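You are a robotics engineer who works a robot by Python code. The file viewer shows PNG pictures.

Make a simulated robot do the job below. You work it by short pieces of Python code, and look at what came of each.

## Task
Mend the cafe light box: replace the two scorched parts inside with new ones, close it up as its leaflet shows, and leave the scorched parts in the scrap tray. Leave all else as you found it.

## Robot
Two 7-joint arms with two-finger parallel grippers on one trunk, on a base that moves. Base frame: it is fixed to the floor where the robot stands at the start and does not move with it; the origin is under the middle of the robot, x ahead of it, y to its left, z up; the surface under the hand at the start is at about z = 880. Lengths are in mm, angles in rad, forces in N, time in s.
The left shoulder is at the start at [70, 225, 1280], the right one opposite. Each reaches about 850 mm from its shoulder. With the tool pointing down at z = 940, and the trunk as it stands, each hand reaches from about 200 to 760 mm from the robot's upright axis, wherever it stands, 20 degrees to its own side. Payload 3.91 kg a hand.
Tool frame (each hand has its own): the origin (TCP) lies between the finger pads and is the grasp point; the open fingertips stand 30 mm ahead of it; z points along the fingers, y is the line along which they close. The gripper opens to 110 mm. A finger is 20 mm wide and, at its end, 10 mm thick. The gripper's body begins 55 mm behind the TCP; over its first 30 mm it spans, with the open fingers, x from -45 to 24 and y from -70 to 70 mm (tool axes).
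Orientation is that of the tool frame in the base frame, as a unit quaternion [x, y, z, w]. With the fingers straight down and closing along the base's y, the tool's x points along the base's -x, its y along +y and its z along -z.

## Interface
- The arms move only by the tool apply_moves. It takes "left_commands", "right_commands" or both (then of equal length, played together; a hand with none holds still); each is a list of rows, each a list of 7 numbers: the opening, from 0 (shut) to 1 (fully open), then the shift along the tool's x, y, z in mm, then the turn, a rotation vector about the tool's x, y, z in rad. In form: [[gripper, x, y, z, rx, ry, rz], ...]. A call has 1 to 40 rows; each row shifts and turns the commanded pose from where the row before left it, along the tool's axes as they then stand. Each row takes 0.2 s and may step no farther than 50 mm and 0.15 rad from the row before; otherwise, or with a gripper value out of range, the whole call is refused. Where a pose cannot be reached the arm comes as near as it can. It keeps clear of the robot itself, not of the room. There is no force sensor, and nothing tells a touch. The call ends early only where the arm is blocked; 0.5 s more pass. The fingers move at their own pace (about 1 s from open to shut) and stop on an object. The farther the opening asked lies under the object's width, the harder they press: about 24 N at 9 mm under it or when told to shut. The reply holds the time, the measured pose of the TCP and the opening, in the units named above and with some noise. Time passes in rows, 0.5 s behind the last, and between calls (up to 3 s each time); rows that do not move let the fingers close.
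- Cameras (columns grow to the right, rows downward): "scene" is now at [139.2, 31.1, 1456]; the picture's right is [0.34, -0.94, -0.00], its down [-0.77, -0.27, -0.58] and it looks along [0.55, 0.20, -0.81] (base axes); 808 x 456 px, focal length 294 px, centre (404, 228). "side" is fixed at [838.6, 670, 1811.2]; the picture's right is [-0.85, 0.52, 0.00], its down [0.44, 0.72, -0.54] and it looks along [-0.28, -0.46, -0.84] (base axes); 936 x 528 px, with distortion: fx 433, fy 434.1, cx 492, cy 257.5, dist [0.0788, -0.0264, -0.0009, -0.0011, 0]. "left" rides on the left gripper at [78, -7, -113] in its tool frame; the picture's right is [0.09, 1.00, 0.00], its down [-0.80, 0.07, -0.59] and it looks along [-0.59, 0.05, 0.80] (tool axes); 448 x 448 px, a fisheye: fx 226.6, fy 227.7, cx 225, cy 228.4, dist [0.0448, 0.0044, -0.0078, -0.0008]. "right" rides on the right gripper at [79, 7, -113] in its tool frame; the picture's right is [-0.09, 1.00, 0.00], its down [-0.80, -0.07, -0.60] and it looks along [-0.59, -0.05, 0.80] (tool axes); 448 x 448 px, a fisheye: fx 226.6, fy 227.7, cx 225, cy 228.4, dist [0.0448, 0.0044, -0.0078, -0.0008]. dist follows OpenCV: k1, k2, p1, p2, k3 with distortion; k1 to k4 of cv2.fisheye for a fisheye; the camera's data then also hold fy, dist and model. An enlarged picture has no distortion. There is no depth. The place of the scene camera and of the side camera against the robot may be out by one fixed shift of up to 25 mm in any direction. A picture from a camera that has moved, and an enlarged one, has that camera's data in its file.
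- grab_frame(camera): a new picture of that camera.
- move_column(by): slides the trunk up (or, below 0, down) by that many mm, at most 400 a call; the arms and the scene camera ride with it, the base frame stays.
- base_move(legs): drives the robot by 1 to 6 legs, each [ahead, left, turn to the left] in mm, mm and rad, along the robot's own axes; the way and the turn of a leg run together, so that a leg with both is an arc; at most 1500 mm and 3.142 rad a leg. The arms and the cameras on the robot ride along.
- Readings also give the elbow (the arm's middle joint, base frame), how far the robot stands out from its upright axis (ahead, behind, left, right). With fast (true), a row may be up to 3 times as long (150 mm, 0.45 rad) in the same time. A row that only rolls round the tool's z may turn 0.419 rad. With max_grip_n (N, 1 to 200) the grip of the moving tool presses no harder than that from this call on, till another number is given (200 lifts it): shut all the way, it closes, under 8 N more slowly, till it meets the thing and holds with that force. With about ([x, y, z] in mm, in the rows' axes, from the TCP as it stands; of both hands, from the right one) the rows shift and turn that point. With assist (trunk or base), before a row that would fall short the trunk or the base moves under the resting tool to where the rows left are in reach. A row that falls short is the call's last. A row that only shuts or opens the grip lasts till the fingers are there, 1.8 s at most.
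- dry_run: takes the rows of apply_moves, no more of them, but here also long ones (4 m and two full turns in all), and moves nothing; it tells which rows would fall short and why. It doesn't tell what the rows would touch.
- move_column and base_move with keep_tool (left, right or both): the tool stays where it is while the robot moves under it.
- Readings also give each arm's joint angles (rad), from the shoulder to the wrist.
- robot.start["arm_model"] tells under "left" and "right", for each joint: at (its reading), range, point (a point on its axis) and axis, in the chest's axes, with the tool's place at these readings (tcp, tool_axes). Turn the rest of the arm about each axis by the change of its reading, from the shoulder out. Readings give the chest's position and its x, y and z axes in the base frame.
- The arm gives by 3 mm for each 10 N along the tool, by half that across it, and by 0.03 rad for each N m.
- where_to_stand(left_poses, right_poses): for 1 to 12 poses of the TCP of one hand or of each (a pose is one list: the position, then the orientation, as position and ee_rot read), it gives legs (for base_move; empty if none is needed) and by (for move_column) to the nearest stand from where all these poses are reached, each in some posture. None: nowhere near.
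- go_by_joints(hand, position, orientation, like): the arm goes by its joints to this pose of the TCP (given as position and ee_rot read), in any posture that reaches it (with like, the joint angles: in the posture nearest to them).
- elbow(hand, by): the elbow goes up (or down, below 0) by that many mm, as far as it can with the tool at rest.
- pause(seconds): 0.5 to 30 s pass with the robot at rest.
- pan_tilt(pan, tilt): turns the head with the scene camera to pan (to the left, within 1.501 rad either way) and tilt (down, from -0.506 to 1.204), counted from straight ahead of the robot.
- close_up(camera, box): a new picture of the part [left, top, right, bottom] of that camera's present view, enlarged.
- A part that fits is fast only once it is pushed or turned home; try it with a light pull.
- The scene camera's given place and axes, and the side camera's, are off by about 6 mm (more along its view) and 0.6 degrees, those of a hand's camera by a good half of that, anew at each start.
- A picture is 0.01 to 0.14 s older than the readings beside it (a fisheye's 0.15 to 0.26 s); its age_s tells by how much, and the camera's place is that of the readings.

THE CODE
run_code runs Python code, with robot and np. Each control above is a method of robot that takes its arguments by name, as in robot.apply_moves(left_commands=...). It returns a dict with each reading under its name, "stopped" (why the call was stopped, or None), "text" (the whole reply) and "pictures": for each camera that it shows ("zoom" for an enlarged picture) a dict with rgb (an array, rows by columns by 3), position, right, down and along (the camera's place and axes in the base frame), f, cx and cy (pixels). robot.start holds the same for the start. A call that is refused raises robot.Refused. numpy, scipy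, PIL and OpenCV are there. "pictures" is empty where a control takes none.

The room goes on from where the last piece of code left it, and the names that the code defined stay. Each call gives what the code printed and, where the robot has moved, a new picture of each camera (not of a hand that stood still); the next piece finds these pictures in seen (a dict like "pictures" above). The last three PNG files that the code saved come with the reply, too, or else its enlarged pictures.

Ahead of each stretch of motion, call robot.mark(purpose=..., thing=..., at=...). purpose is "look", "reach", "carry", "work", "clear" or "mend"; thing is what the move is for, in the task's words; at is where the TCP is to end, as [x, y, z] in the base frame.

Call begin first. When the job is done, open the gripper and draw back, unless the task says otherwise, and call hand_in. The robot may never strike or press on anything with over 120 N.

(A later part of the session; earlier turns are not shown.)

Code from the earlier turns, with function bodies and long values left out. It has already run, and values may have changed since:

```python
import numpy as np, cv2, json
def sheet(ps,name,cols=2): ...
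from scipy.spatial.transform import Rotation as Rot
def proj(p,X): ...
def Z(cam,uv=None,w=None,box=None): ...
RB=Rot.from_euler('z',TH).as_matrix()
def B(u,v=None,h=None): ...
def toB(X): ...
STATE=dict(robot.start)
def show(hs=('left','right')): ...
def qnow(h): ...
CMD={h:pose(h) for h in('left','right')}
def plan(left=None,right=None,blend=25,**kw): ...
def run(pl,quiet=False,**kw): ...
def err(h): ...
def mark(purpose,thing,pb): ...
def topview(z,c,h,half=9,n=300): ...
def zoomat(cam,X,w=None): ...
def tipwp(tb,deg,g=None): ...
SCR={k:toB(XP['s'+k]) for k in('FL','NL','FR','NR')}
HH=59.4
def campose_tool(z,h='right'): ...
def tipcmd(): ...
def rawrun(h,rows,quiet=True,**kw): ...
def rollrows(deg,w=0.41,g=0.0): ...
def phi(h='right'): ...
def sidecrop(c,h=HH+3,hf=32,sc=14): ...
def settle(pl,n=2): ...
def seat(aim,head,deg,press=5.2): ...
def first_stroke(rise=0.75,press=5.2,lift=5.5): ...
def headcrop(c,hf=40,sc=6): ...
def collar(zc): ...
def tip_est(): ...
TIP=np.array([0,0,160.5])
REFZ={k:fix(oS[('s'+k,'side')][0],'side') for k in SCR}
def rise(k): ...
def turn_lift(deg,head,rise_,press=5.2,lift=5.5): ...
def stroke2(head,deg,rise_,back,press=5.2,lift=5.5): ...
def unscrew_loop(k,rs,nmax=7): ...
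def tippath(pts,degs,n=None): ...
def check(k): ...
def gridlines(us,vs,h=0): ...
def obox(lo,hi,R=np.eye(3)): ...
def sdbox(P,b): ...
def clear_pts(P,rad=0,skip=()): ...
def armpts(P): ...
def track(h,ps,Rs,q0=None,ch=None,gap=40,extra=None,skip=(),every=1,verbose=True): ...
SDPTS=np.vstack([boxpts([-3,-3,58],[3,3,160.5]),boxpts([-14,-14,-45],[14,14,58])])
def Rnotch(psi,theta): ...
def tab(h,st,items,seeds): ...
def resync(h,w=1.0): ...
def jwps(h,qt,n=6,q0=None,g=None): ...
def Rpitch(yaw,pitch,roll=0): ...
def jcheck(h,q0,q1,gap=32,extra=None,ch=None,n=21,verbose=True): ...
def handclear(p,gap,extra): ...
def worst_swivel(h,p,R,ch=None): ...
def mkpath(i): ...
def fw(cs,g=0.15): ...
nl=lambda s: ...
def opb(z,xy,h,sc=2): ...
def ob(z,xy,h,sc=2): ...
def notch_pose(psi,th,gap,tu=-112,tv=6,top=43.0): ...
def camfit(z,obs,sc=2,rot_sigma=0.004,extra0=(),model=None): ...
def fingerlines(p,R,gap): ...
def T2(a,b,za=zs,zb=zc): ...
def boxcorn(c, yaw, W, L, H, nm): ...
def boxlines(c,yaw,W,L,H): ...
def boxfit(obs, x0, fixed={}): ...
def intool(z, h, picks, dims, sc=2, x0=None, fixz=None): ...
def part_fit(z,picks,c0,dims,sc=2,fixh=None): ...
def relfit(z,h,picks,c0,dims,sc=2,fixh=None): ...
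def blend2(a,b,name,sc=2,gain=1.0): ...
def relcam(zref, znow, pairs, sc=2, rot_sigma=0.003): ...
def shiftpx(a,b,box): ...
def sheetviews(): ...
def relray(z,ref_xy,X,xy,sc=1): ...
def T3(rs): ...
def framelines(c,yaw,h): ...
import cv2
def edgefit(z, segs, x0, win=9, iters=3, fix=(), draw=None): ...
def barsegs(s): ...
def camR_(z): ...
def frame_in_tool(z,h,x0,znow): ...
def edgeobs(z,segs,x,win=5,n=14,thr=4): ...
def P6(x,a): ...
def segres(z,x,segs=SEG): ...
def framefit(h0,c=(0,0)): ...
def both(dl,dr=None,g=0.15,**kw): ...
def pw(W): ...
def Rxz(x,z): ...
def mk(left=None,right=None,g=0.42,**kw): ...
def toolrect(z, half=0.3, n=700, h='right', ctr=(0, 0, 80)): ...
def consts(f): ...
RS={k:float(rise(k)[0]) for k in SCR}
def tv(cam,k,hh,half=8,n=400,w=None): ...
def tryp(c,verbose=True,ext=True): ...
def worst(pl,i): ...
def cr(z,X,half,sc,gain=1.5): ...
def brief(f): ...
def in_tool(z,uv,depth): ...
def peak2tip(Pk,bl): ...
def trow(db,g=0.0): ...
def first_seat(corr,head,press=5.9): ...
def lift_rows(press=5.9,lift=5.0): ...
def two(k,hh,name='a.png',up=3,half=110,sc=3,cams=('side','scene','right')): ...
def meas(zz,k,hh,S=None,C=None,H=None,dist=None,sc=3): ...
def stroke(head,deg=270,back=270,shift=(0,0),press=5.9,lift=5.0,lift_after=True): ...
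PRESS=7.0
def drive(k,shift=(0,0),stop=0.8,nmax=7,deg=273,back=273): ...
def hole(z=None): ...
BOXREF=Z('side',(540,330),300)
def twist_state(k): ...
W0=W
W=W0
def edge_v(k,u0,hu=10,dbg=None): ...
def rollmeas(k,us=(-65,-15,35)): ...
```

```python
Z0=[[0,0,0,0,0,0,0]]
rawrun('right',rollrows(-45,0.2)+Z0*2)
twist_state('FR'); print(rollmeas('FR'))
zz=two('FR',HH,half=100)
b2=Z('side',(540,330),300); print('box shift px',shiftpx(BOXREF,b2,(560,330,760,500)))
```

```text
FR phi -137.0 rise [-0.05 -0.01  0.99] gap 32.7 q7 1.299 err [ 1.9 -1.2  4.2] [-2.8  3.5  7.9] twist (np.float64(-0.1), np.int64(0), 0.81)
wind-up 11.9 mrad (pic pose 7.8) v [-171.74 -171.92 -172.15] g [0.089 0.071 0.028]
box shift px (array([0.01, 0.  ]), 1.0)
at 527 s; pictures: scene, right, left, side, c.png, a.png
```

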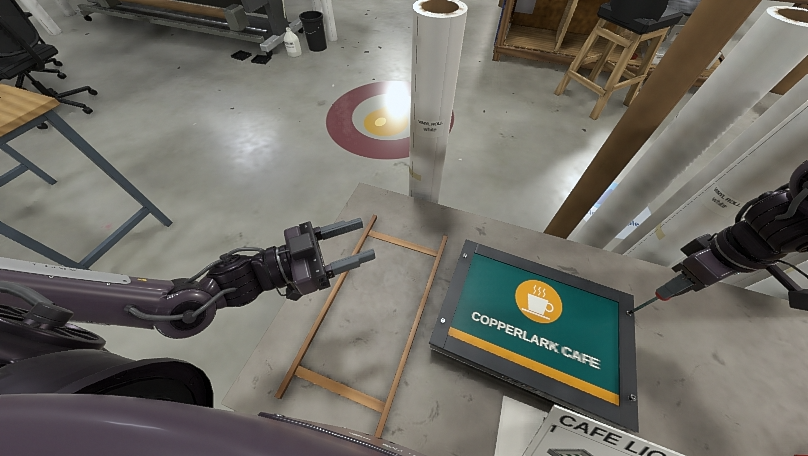

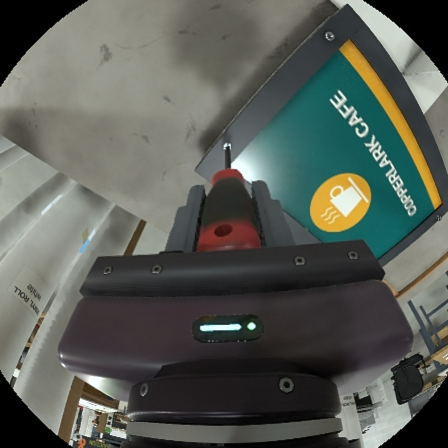

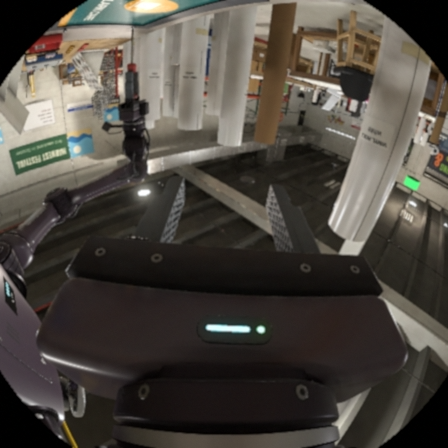

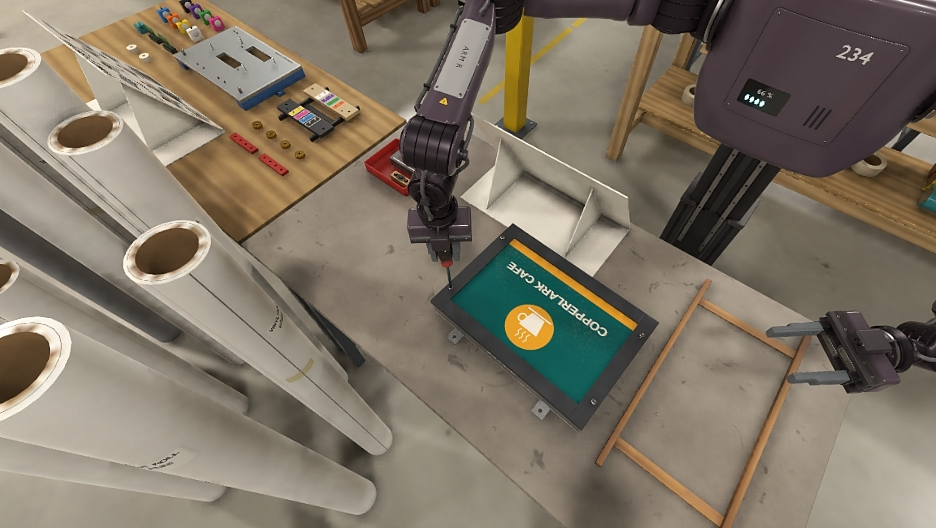

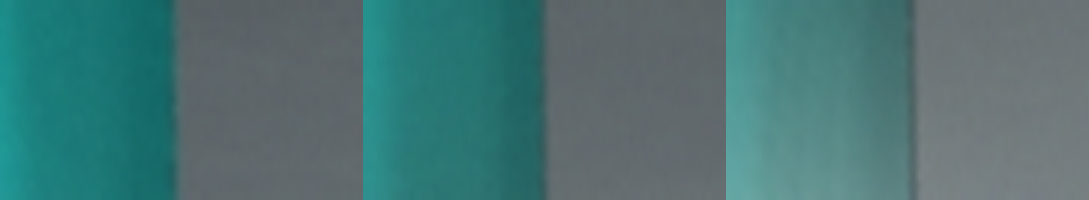

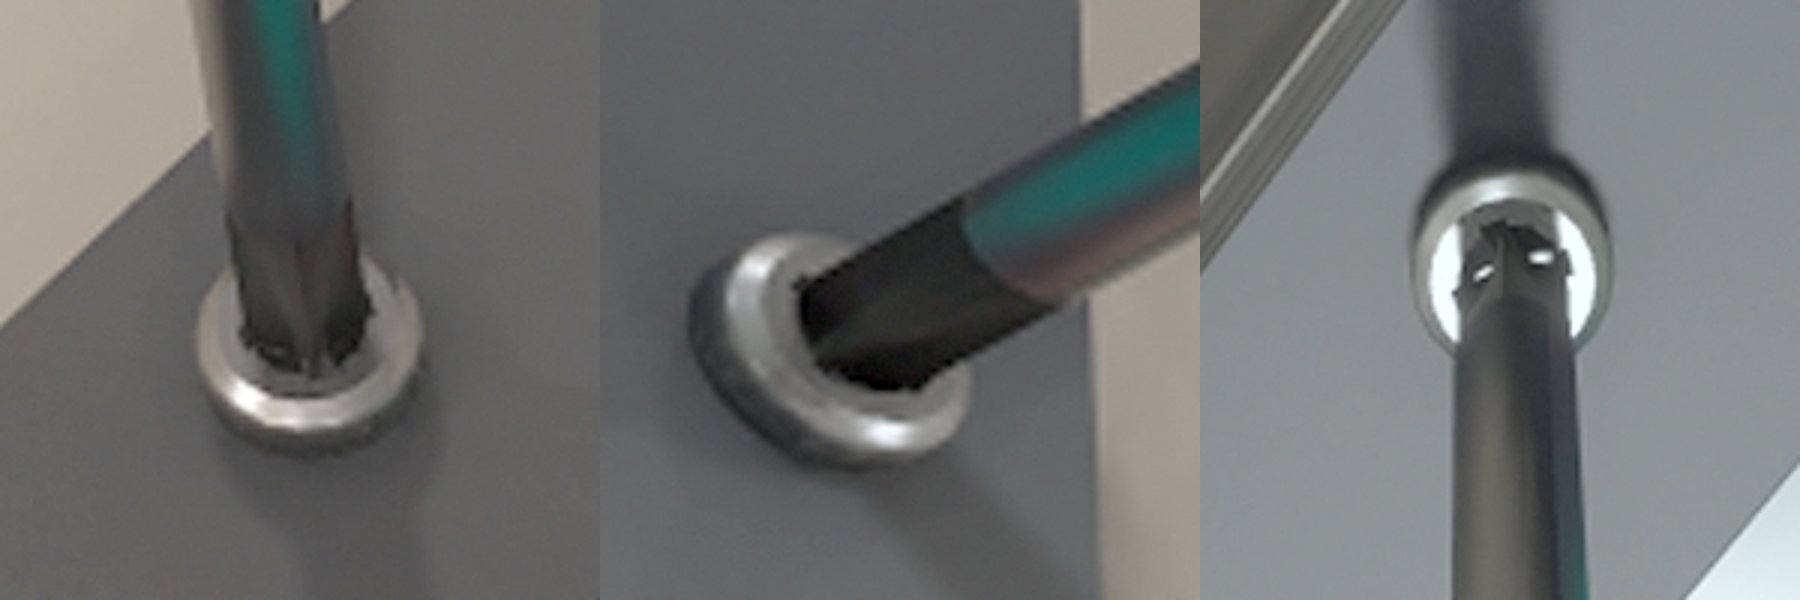

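```python
rawrun('right',lift_rows(PRESS,3.5)[1:]+Z0*2)
twist_state('FR'); print(rollmeas('FR'))
zz=two('FR',HH,half=100)
z1=zoomat('side',B(SCR['FR'][0],SCR['FR'][1],HH),58)
o1=topview(REFZ['FR'],SCR['FR'],HH,half=9,n=450); o2=topview(zoomat('side',B(SCR['FR'][0],SCR['FR'][1],HH)),SCR['FR'],HH,half=9,n=450)
sheet([np.clip(o*1.6,0,255).astype(np.uint8) for o in (o1,o2)],'b.png',2)
```

```text
FR phi -137.0 rise [-0.04 -0.02  0.99] gap 32.7 q7 1.311 err [ 0.3  0.1 -7.3] [5.4 3.3 5.1] twist (np.float64(-0.1), np.int64(0), 0.79)
wind-up 7.7 mrad (pic pose 3.7) v [-171.66 -171.91 -172.05] g [0.089 0.073 0.029]
at 528 s; pictures: scene, left, side, c.png, a.png, b.png
```

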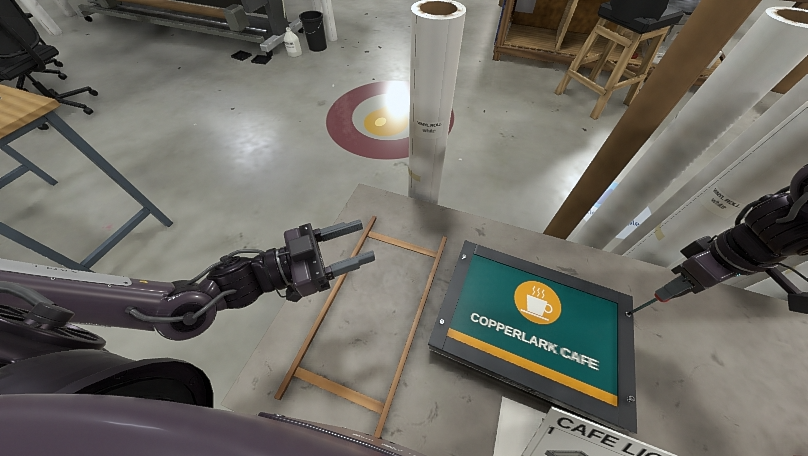

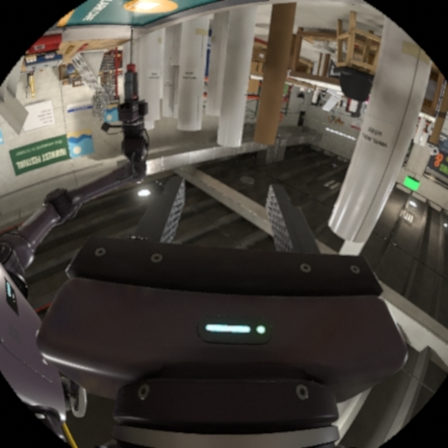

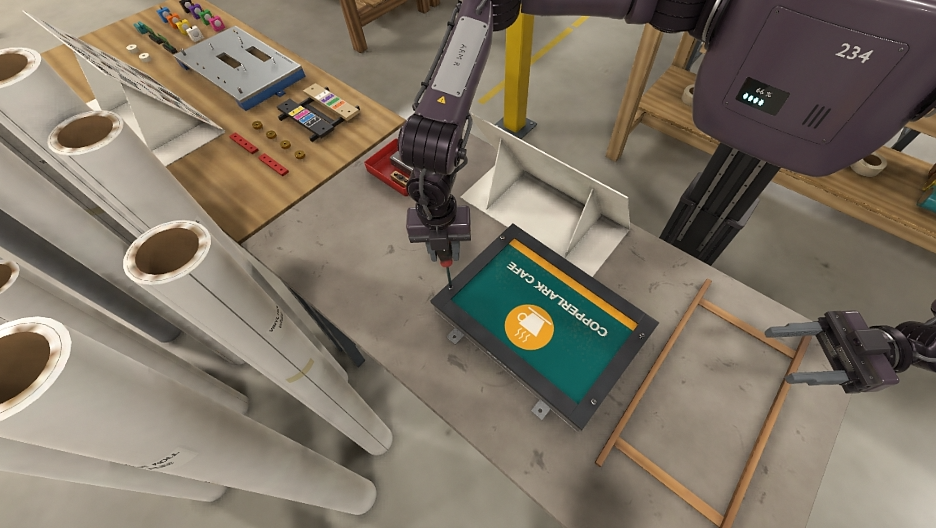

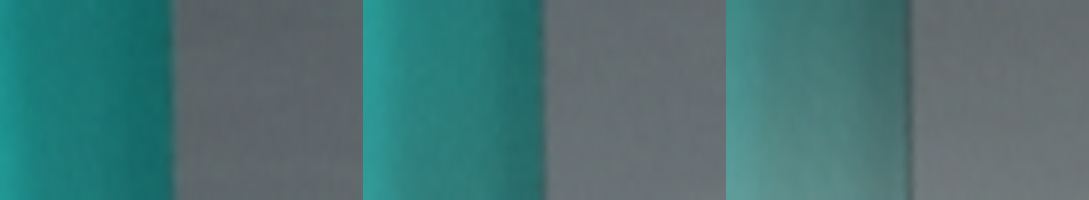

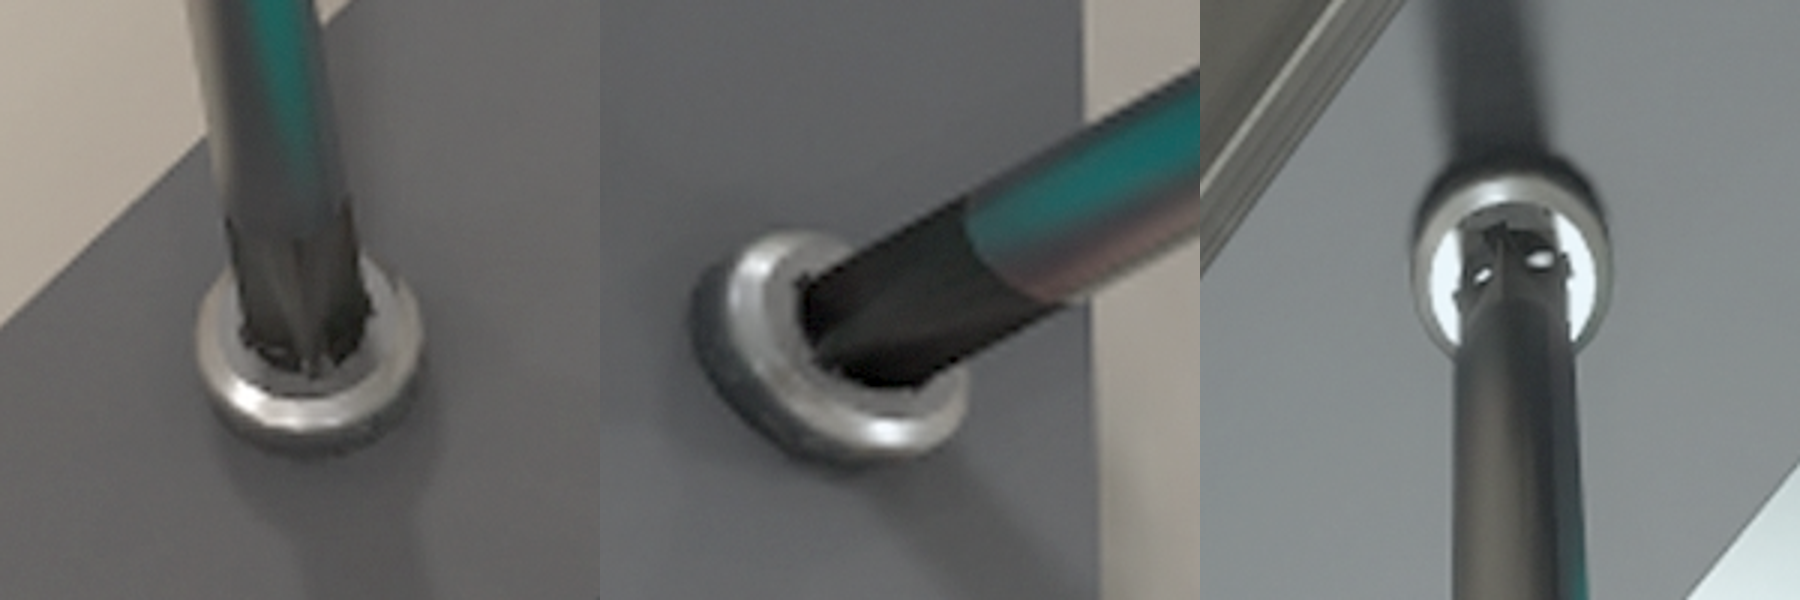

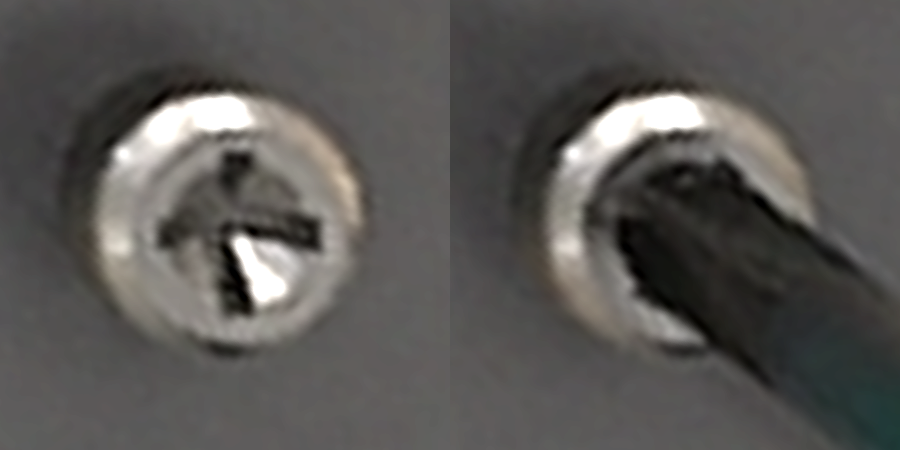

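```python
show(('right',)); print(STATE['text'][:600])
rawrun('right',[[0,0,0,7,0,0,0]]+rollrows(3,0.2)+Z0+[[0,0,0,-3.5,0,0,0],[0,0,0,-3.5,0,0,0]]+Z0*2)
twist_state('FR'); print(rollmeas('FR'))
zz=two('FR',HH,half=100)
```

```text
right tcp [  89.117 -191.483  215.817] z [-0.003  0.005 -1.   ] x [-0.728 -0.686 -0.001] gap 32.7 q [ 1.655  0.937 -1.95   1.37  -1.271  0.112  1.311] elbow [-172. -289.  565.]
base [-462.145  151.791] 0.054 chest [54.4, 380.2, 1433.3] t 527.9
clock: 527.9
left_position: [325.0, 705.2, 1159.3]
left_ee_rot: [0.17, 0.687, -0.17, 0.686]
left_finger_gap: 60.0
left_joint angles: [0.096, 1.541, -1.255, 2.143, 0.754, 0.492, 0.939]
left_elbow: [-63.4, 898.3, 1404.7]
right_position: [674.4, 217.3, 1094.1]
right_ee_rot: [-0.506, 0.863, 0.003, -0.001]
right_finger_gap: 32.7
right_joint angles: [1.655, 0.937, -1.95, 1.37, -1.271, 0.112, 1.311]
right_elbow: [454.4, 45.4, 1442.9]
right joints allow a turn about the tool's z of: [1.745, -4.538]
trunk travel left (down, up): [-925.0, 15.0]
robot x, y, heading: [45.5, 379.2, 0.359]
stands out: [585.
FR phi -134.0 rise [ 0.01 -0.02  1.  ] gap 32.7 q7 1.26 err [ 2.2 -0.2 -3. ] [ 3.4  2.9 -2.3] twist (np.float64(-0.1), np.int64(0), 0.82)
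wind-up 1.3 mrad (pic pose -2.5) v [-171.06 -171.22 -171.43] g [0.089 0.071 0.029]
at 529 s; pictures: scene, right, left, side, c.png, a.png
```

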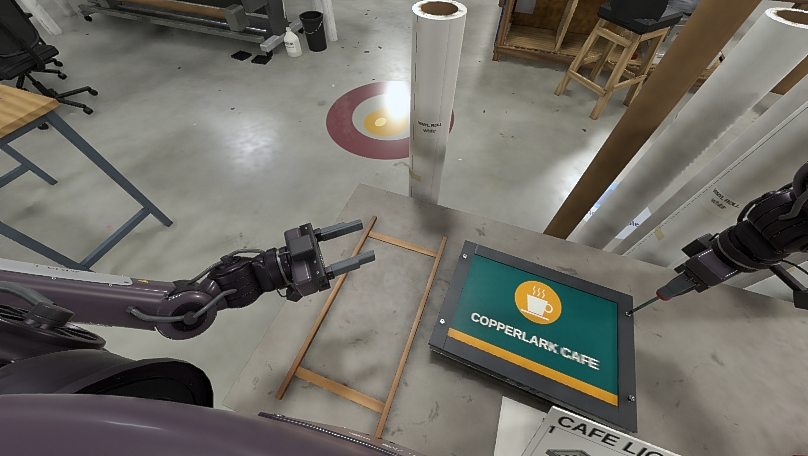

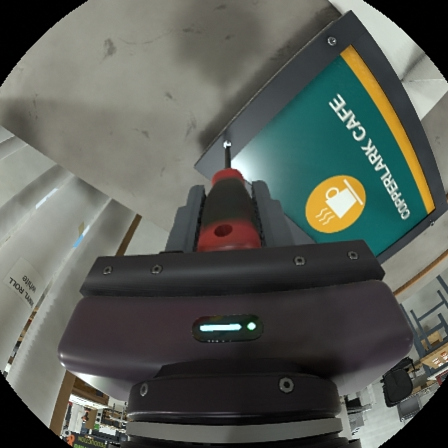

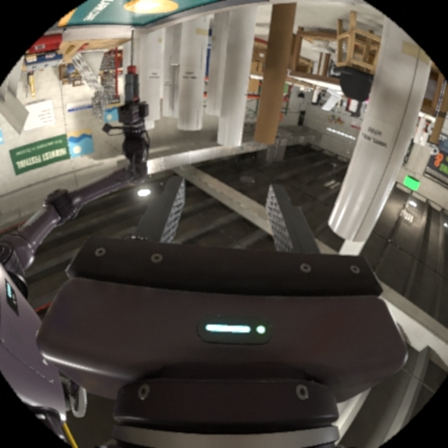

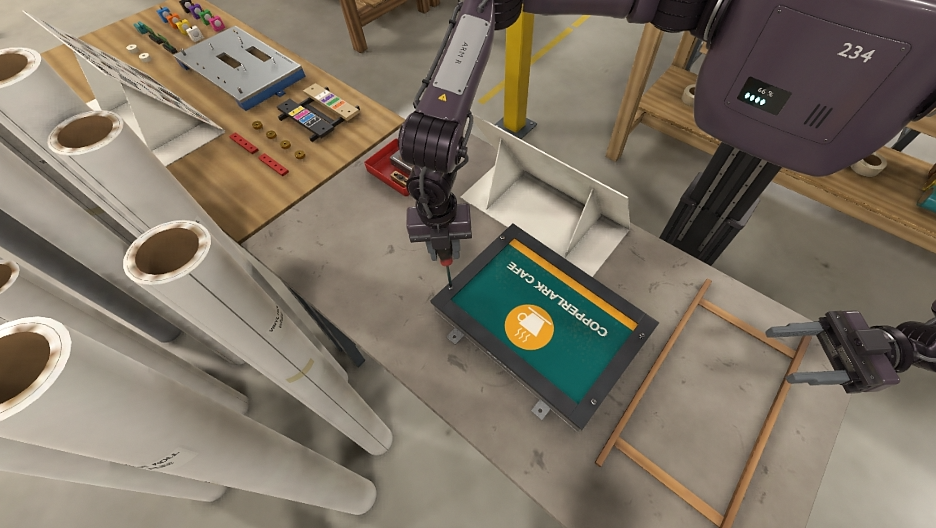

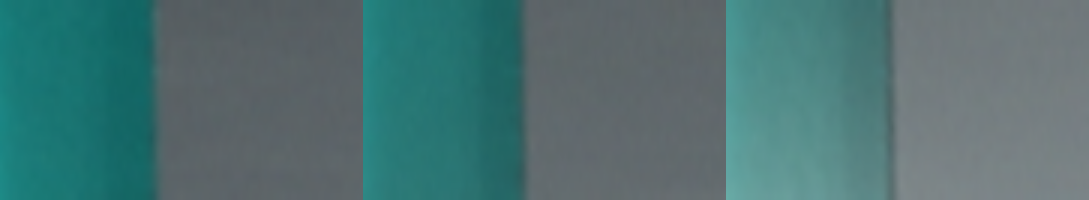

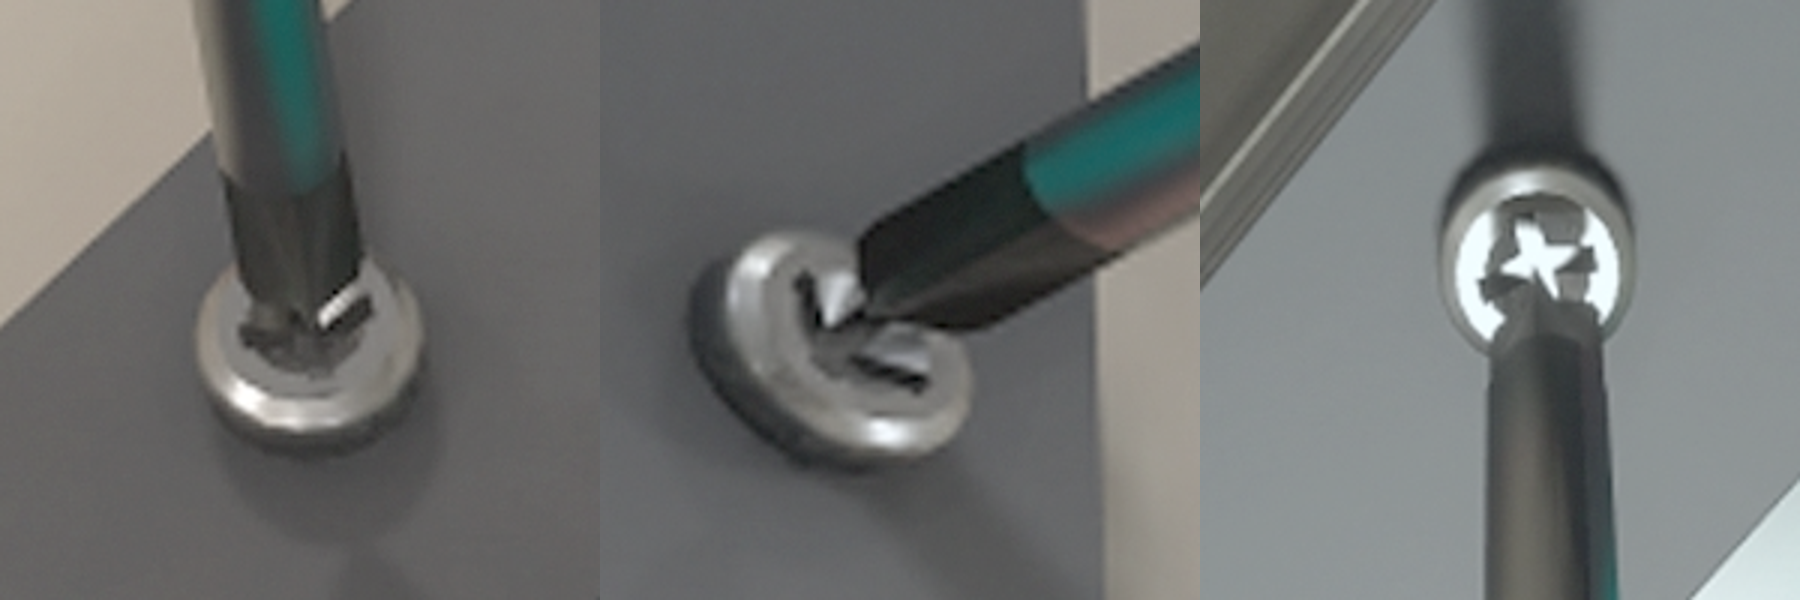

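```python
RS['FR']=0.0; BL=8.
def goto_screw(k,ph,dist=27,vmax=30,wmax=0.3,via=()):
    c=SCR[k]; t0=tipcmd(); ph0=PHI[0]; hh=HH+RS[k]+dist
    pts=[np.array([t0[0],t0[1],t0[2]+22])]+[np.array(v,float) for v in via]+[np.array([c[0],c[1],hh+4]),np.array([c[0],c[1],hh])]
    L=np.r_[0,np.cumsum([np.linalg.norm(b-a) for a,b in zip(pts[:-2],pts[1:-1])])]
    wps=[tipwp(pts[0],ph0)]
    n=12
    for i in range(1,n+1):
        s=i/n*L[-1]; p=np.array([np.interp(s,L,[q[j] for q in pts[:-1]]) for j in range(3)])
        wps.append(tipwp(p,ph0+(ph-ph0)*i/n))
    wps.append(tipwp(pts[-1],ph))
    pl=plan(right=wps,blend=10,vmax=vmax,wmax=wmax,vend=8); settle(pl,2)
    return pl
PHI=[-134.]
print(phi())
pl=goto_screw('NR',83)
print(len(pl['right']['rows']))
q=track('right',pl['right']['ps'],pl['right']['Rs'],gap=33,extra=SDPTS,every=3)
t=robot.dry_run(right_commands=[list(map(float,r)) for r in pl['right']['rows']])['text']; print(t[:200])
if 'every row is in reach' in t:
    mark('carry','screwdriver',(SCR['NR'][0],SCR['NR'][1],HH+RS['NR']+27+160))
    run(pl,fast=True); PHI[0]=83
    resync('right',0.0)
    zz=two('NR',HH+RS['NR'],up=12,half=110,sc=3,cams=('side','scene','right'))
```

```text
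-134.00000000000023
17
0 0.0 0.23 [ 1.84  0.91 -2.15  1.42 -1.24  0.21  1.26] [-172. -286.  596.] arm (260, 'board') hand (159, 'box') load (29, 'box')
3 0.0 0.24 [ 1.93  1.02 -2.22  1.62 -1.23  0.17  0.46] [-201. -308.  602.] arm (241, 'board') hand (162, 'box') load (31, 'box')
6 0.0 0.2 [ 1.98  1.15 -2.22  1.79 -1.27  0.1  -0.36] [-233. -330.  597.] arm (210, 'board') hand (158, 'board') load (34, 'box')
9 0.0 0.14 [ 2.02  1.28 -2.22  1.95 -1.32  0.03 -1.2 ] [-266. -347.  587.] arm (182, 'board') hand (122, 'board') load (36, 'box')
12 0.1 0.07 [ 2.04  1.42 -2.2   2.09 -1.39 -0.03 -2.03] [-302. -360.  571.] arm (159, 'board') hand (76, 'board') load (38, 'box')
15 0.1 0.06 [ 1.99  1.47 -2.15  2.13 -1.41 -0.05 -2.32] [-314. -363.  563.] arm (149, 'board') hand (64, 'board') load (35, 'box')
16 0.1 0.06 [ 1.98  1.47 -2.15  2.13 -1.41 -0.05 -2.32] [-314. -363.  563.] arm (149, 'board') hand (64, 'board') load (35, 'box')
every row is in reach
right err (array([-0.1, -0.3, -2. ]), array([ 1.2,  5.5, -5.8]))
right tcp [ -90.392 -191.899  249.517] z [-0.006  0.001 -1.   ] x [0.128 0.992 0.   ] gap 32.7 q [ 2.079  1.466 -2.234  2.14  -1.41  -0.04  -2.307] elbow [-314. -366.  563.]
base [-462.175  151.696] 0.054 chest [49.2, 380.9, 1428.2] t 533.2
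right resync [ 0.4 -0.1 -1.2] [ 2.4  4.8 -4.4]
at 533 s; pictures: scene, right, side, a.png
```

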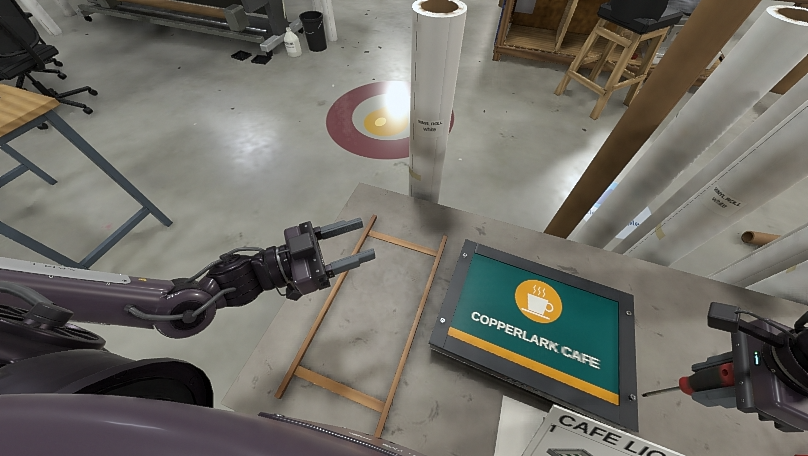

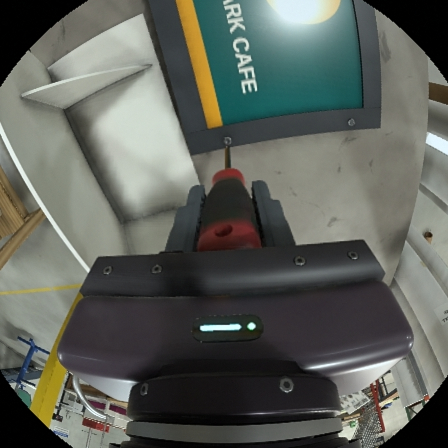

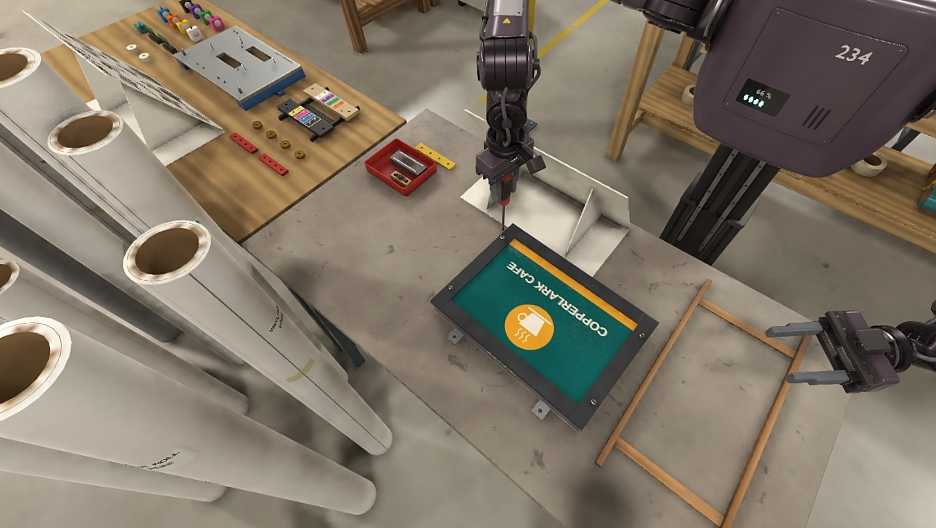

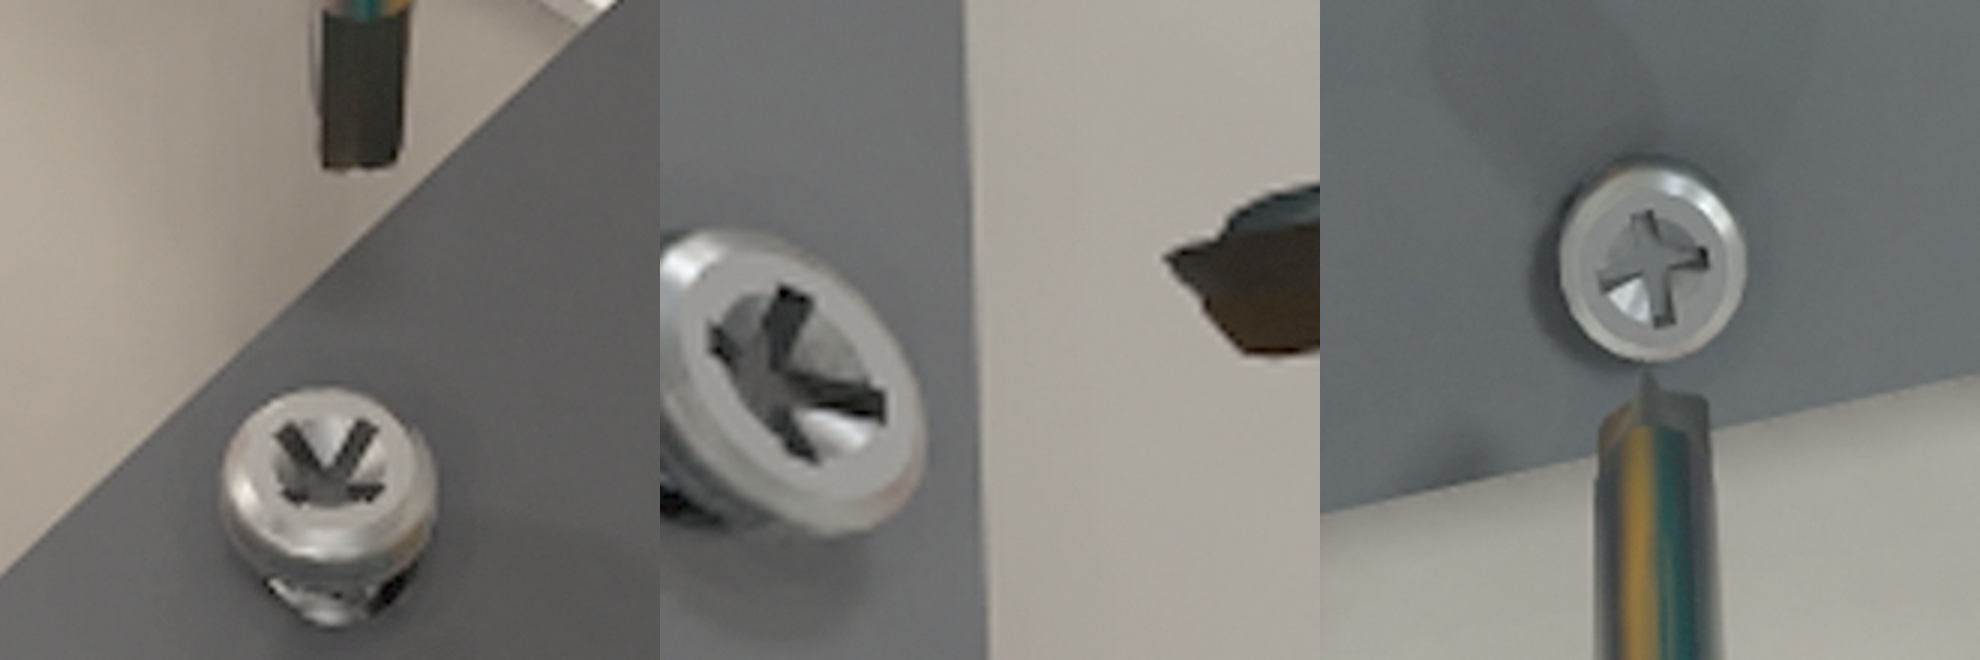

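```python
k='NR'; hh=HH+RS[k]
rel=meas(zz,k,hh,S=((330,461),(360,146)),C=((139,372),(552,272)),H=((333,269.5),(326,368),(280,423),(386,397)))
def slotang(z,L,R_,dist,sc=3):
    sl=in_tool(z,(L[0]/sc,L[1]/sc),TIP[2]+dist); sr=in_tool(z,(R_[0]/sc,R_[1]/sc),TIP[2]+dist); d=sr-sl; return round(np.degrees(np.arctan2(d[0],d[1])),1)
print('slot in tool',slotang(zz[2],(280,282),(386,257),27),'cmd height',tipcmd()[2]-hh)
```

```text
side/scene: tip-screw [ 0.05  1.41 28.  ] [0.17 0.17]
blade 8.5 wing mid [0.37 0.12]
hand: tip in tool [-0.41  0.37] screw in tool [-1.25  0.26] tip-screw (box) [0.21 0.82] axis-screw [-0.11  1.27]
slot in tool 7.8 cmd height 26.999999999999915
at 533 s; pictures: none, as the robot has not moved
```

```python
TIP[:2]=[-0.2,0.1]
def start_screw(k,corr,deg=270):
    c=SCR[k]; head=HH+RS[k]
    mark('work','screw',(c[0],c[1],head-PRESS+TIP[2]))
    r=rawrun('right',first_seat(corr,head,press=PRESS)+rollrows(-deg,W)+lift_rows(PRESS,4.5))
    PHI[0]-=deg
    r0=RS[k]; rs=rise(k); RS[k]=float(rs[0]); e=err('right')
    print(k,'rise',rs,'d',round(r0-RS[k],2),'q7',qnow('right')[6],'twist',hole(),'err',e[0],e[1])
    return abs(r0-RS[k]-deg/360)<0.2
def drive(k,shift=(0,0),stop=0.62,nmax=7,deg=273,back=273):
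    for i in range(nmax):
        r0=RS[k]
        if r0<stop: break
        r=stroke(HH+r0,deg=deg,back=back,shift=shift,press=PRESS,lift=4.5); shift=(0,0); PHI[0]+=back-deg
        rs=rise(k); RS[k]=float(rs[0])
        e=err('right')
        print(k,'rise',rs,'d',round(r0-RS[k],2),'twist',hole(),'tip',tip_est()[0].round(1),'q7',qnow('right')[6],'elbow',toB(STATE['right_elbow']).round(),'err',e[0],e[1])
        if r.get('stopped') or abs(r0-RS[k]-0.75)>0.2: print('!! check'); return False
    return True
ok=start_screw('NR',(-0.1,-1.0))
if ok: ok=drive('NR',nmax=2)
zz=two('NR',HH+RS['NR'],half=100)
```

```text
NR rise [ 4.18 -0.02  0.97] d 0.76 q7 2.361 twist (np.float64(-0.7), np.int64(0), 0.92) err [-0.9 -1.5 -1.3] [ 4.3  1.1 -2.6]
NR rise [3.41 0.01 0.98] d 0.77 twist (np.float64(-1.5), np.int64(0), 0.89) tip [ 3.  -1.6] q7 2.34 elbow [-317. -366.  552.] err [-0.3 -0.9 -1.8] [2.8 3.5 1.4]
NR rise [2.67 0.03 0.98] d 0.74 twist (np.float64(-1.7), np.int64(0), 0.89) tip [ 2.8 -1.9] q7 2.351 elbow [-315. -362.  555.] err [ 0.   0.3 -0.2] [ 0.   0.  -4.6]
at 554 s; pictures: scene, right, left, side, a.png
```

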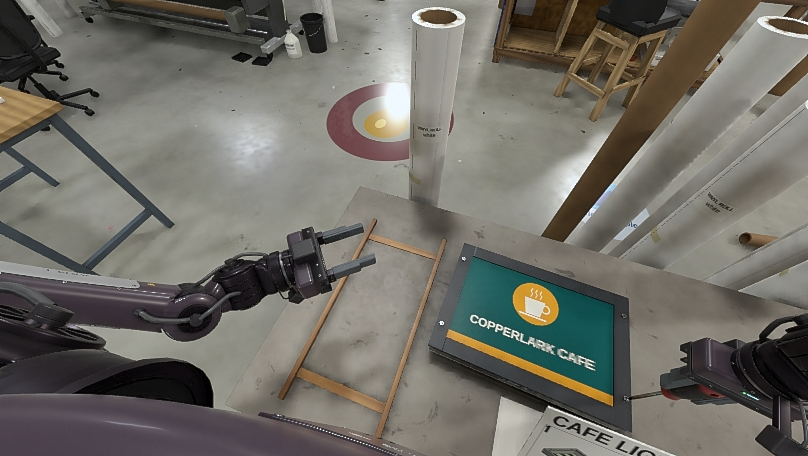

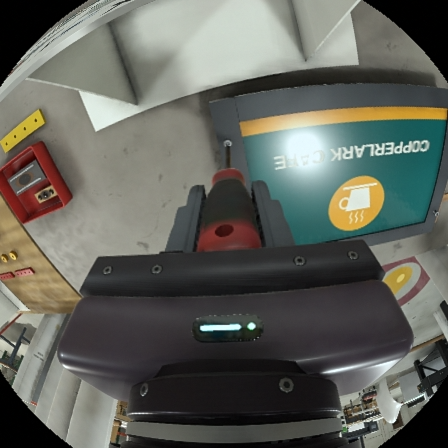

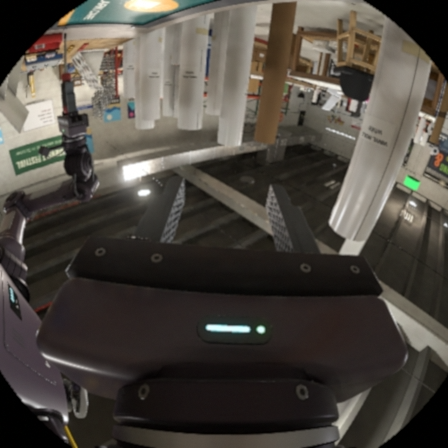

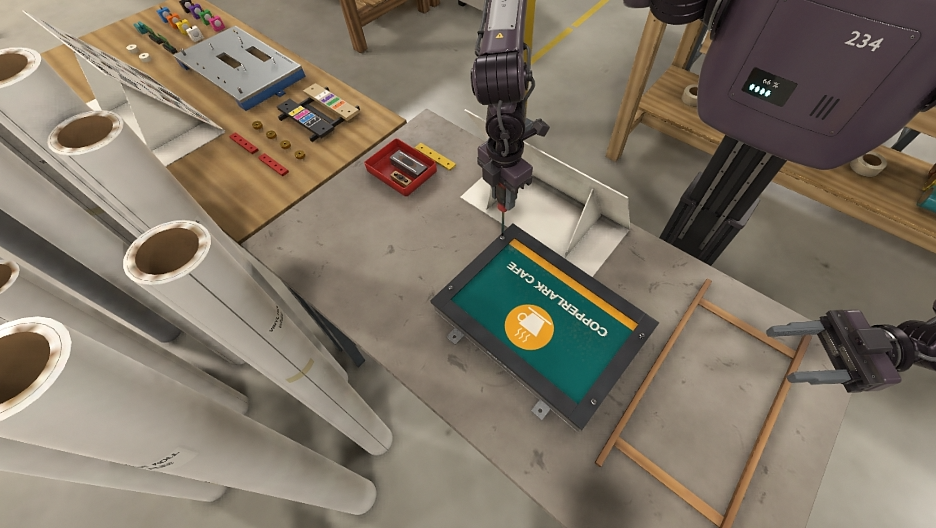

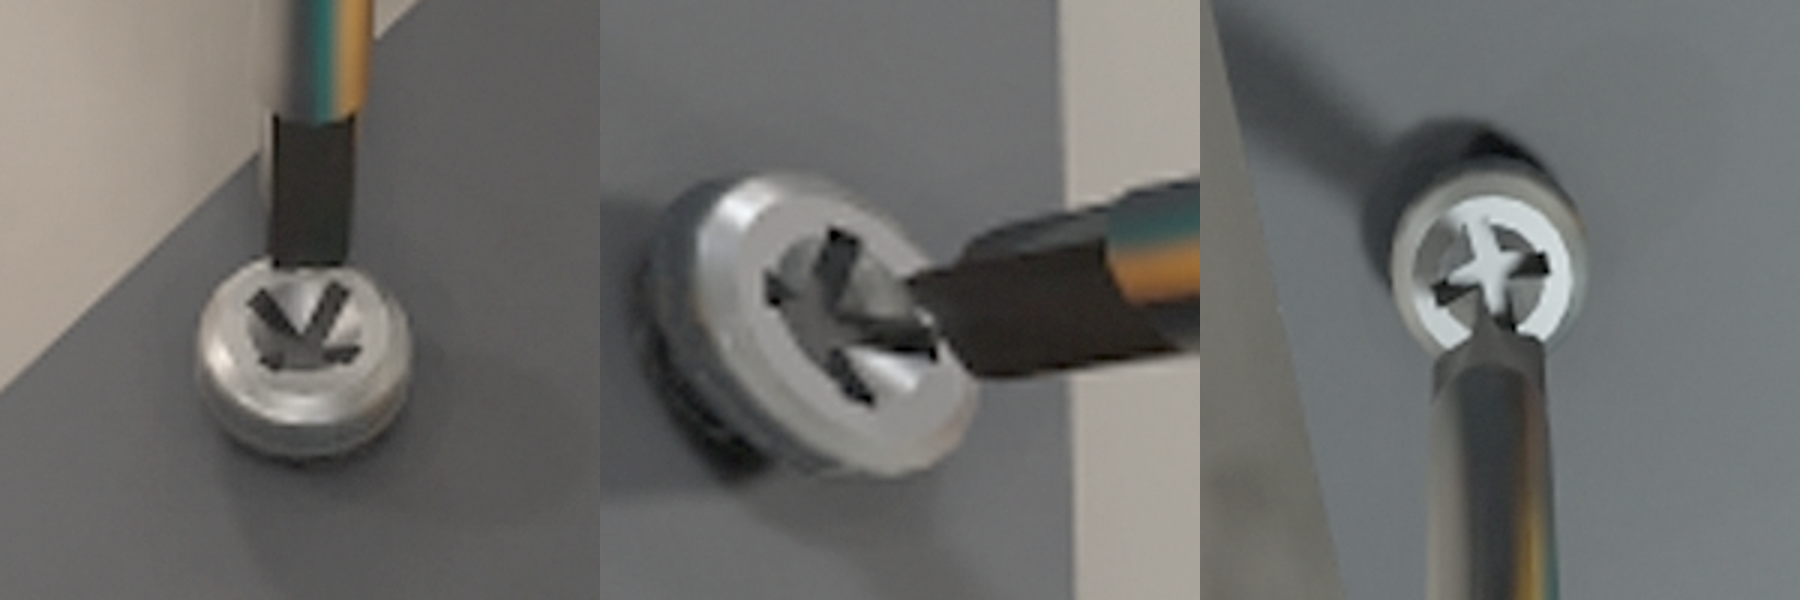

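```python
def finish(k,extra=80,back=273):
    r0=RS[k]; deg=r0*360+extra+3
    assert deg<300
    e=TIP[:2]; head=HH+r0
    rows=rollrows(back,0.41)
    d=tipcmd()[2]-(head-PRESS)
    rows+=[[0,-e[0],-e[1],0,0,0,0],[0,0,0,d*0.45,0,0,0],[0,0,0,d*0.35,0,0,0],[0,e[0],e[1],d*0.2,0,0,0]]
    rows+=rollrows(-(deg-extra),W)+rollrows(-extra,0.2)+rollrows(3,0.2)+lift_rows(PRESS,6.0)+Z0
    rawrun('right',rows); PHI[0]+=back-deg+3
    rs=rise(k); RS[k]=float(rs[0]); e=err('right')
    print(k,'FINAL turned',round(deg),'rise',rs,'twist',hole(),'q7',qnow('right')[6],'err',e[0],e[1],'phi',PHI[0],phi())
ok=drive('NR',nmax=3)
if ok and RS['NR']<0.6: finish('NR')
zz=two('NR',HH+RS['NR'],half=100)
b2=Z('side',(540,330),300); print('box shift px',shiftpx(BOXREF,b2,(560,330,760,500)), [rise(k) for k in SCR])
```

```text
NR rise [ 1.93 -0.02  0.97] d 0.74 twist (np.float64(-2.0), np.int64(0), 0.89) tip [ 2.8 -1.2] q7 2.34 elbow [-317. -362.  555.] err [-1.4  0.  -0.7] [ 1.5 -2.4 -0.6]
NR rise [1.19 0.05 0.98] d 0.74 twist (np.float64(-2.3), np.int64(-1), 0.87) tip [ 2.2 -1.9] q7 2.337 elbow [-313. -362.  553.] err [-0.5  0.9 -0.5] [2.8 3.5 3.4]
NR rise [ 0.43 -0.02  0.98] d 0.76 twist (np.float64(-2.4), np.int64(0), 0.88) tip [ 3.  -1.4] q7 2.344 elbow [-316. -362.  549.] err [-0.6  0.1 -0.8] [ 0.   0.  -2.6]
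NR FINAL turned 238 rise [-0.05  0.01  0.99] twist (np.float64(-2.6), np.int64(0), 0.77) q7 1.672 err [-0.9 -0.4 -0. ] [ 1.7  2.2 -1.9] phi -148.8 -148.8000000000003
box shift px (array([0.02, 0.02]), 0.99) [array([ 4.47, -0.08,  0.99]), array([4.57, 0.03, 0.98]), array([ 0.02, -0.04,  1.  ]), array([-0.05,  0.02,  0.99])]
at 584 s; pictures: scene, right, side, a.png
```

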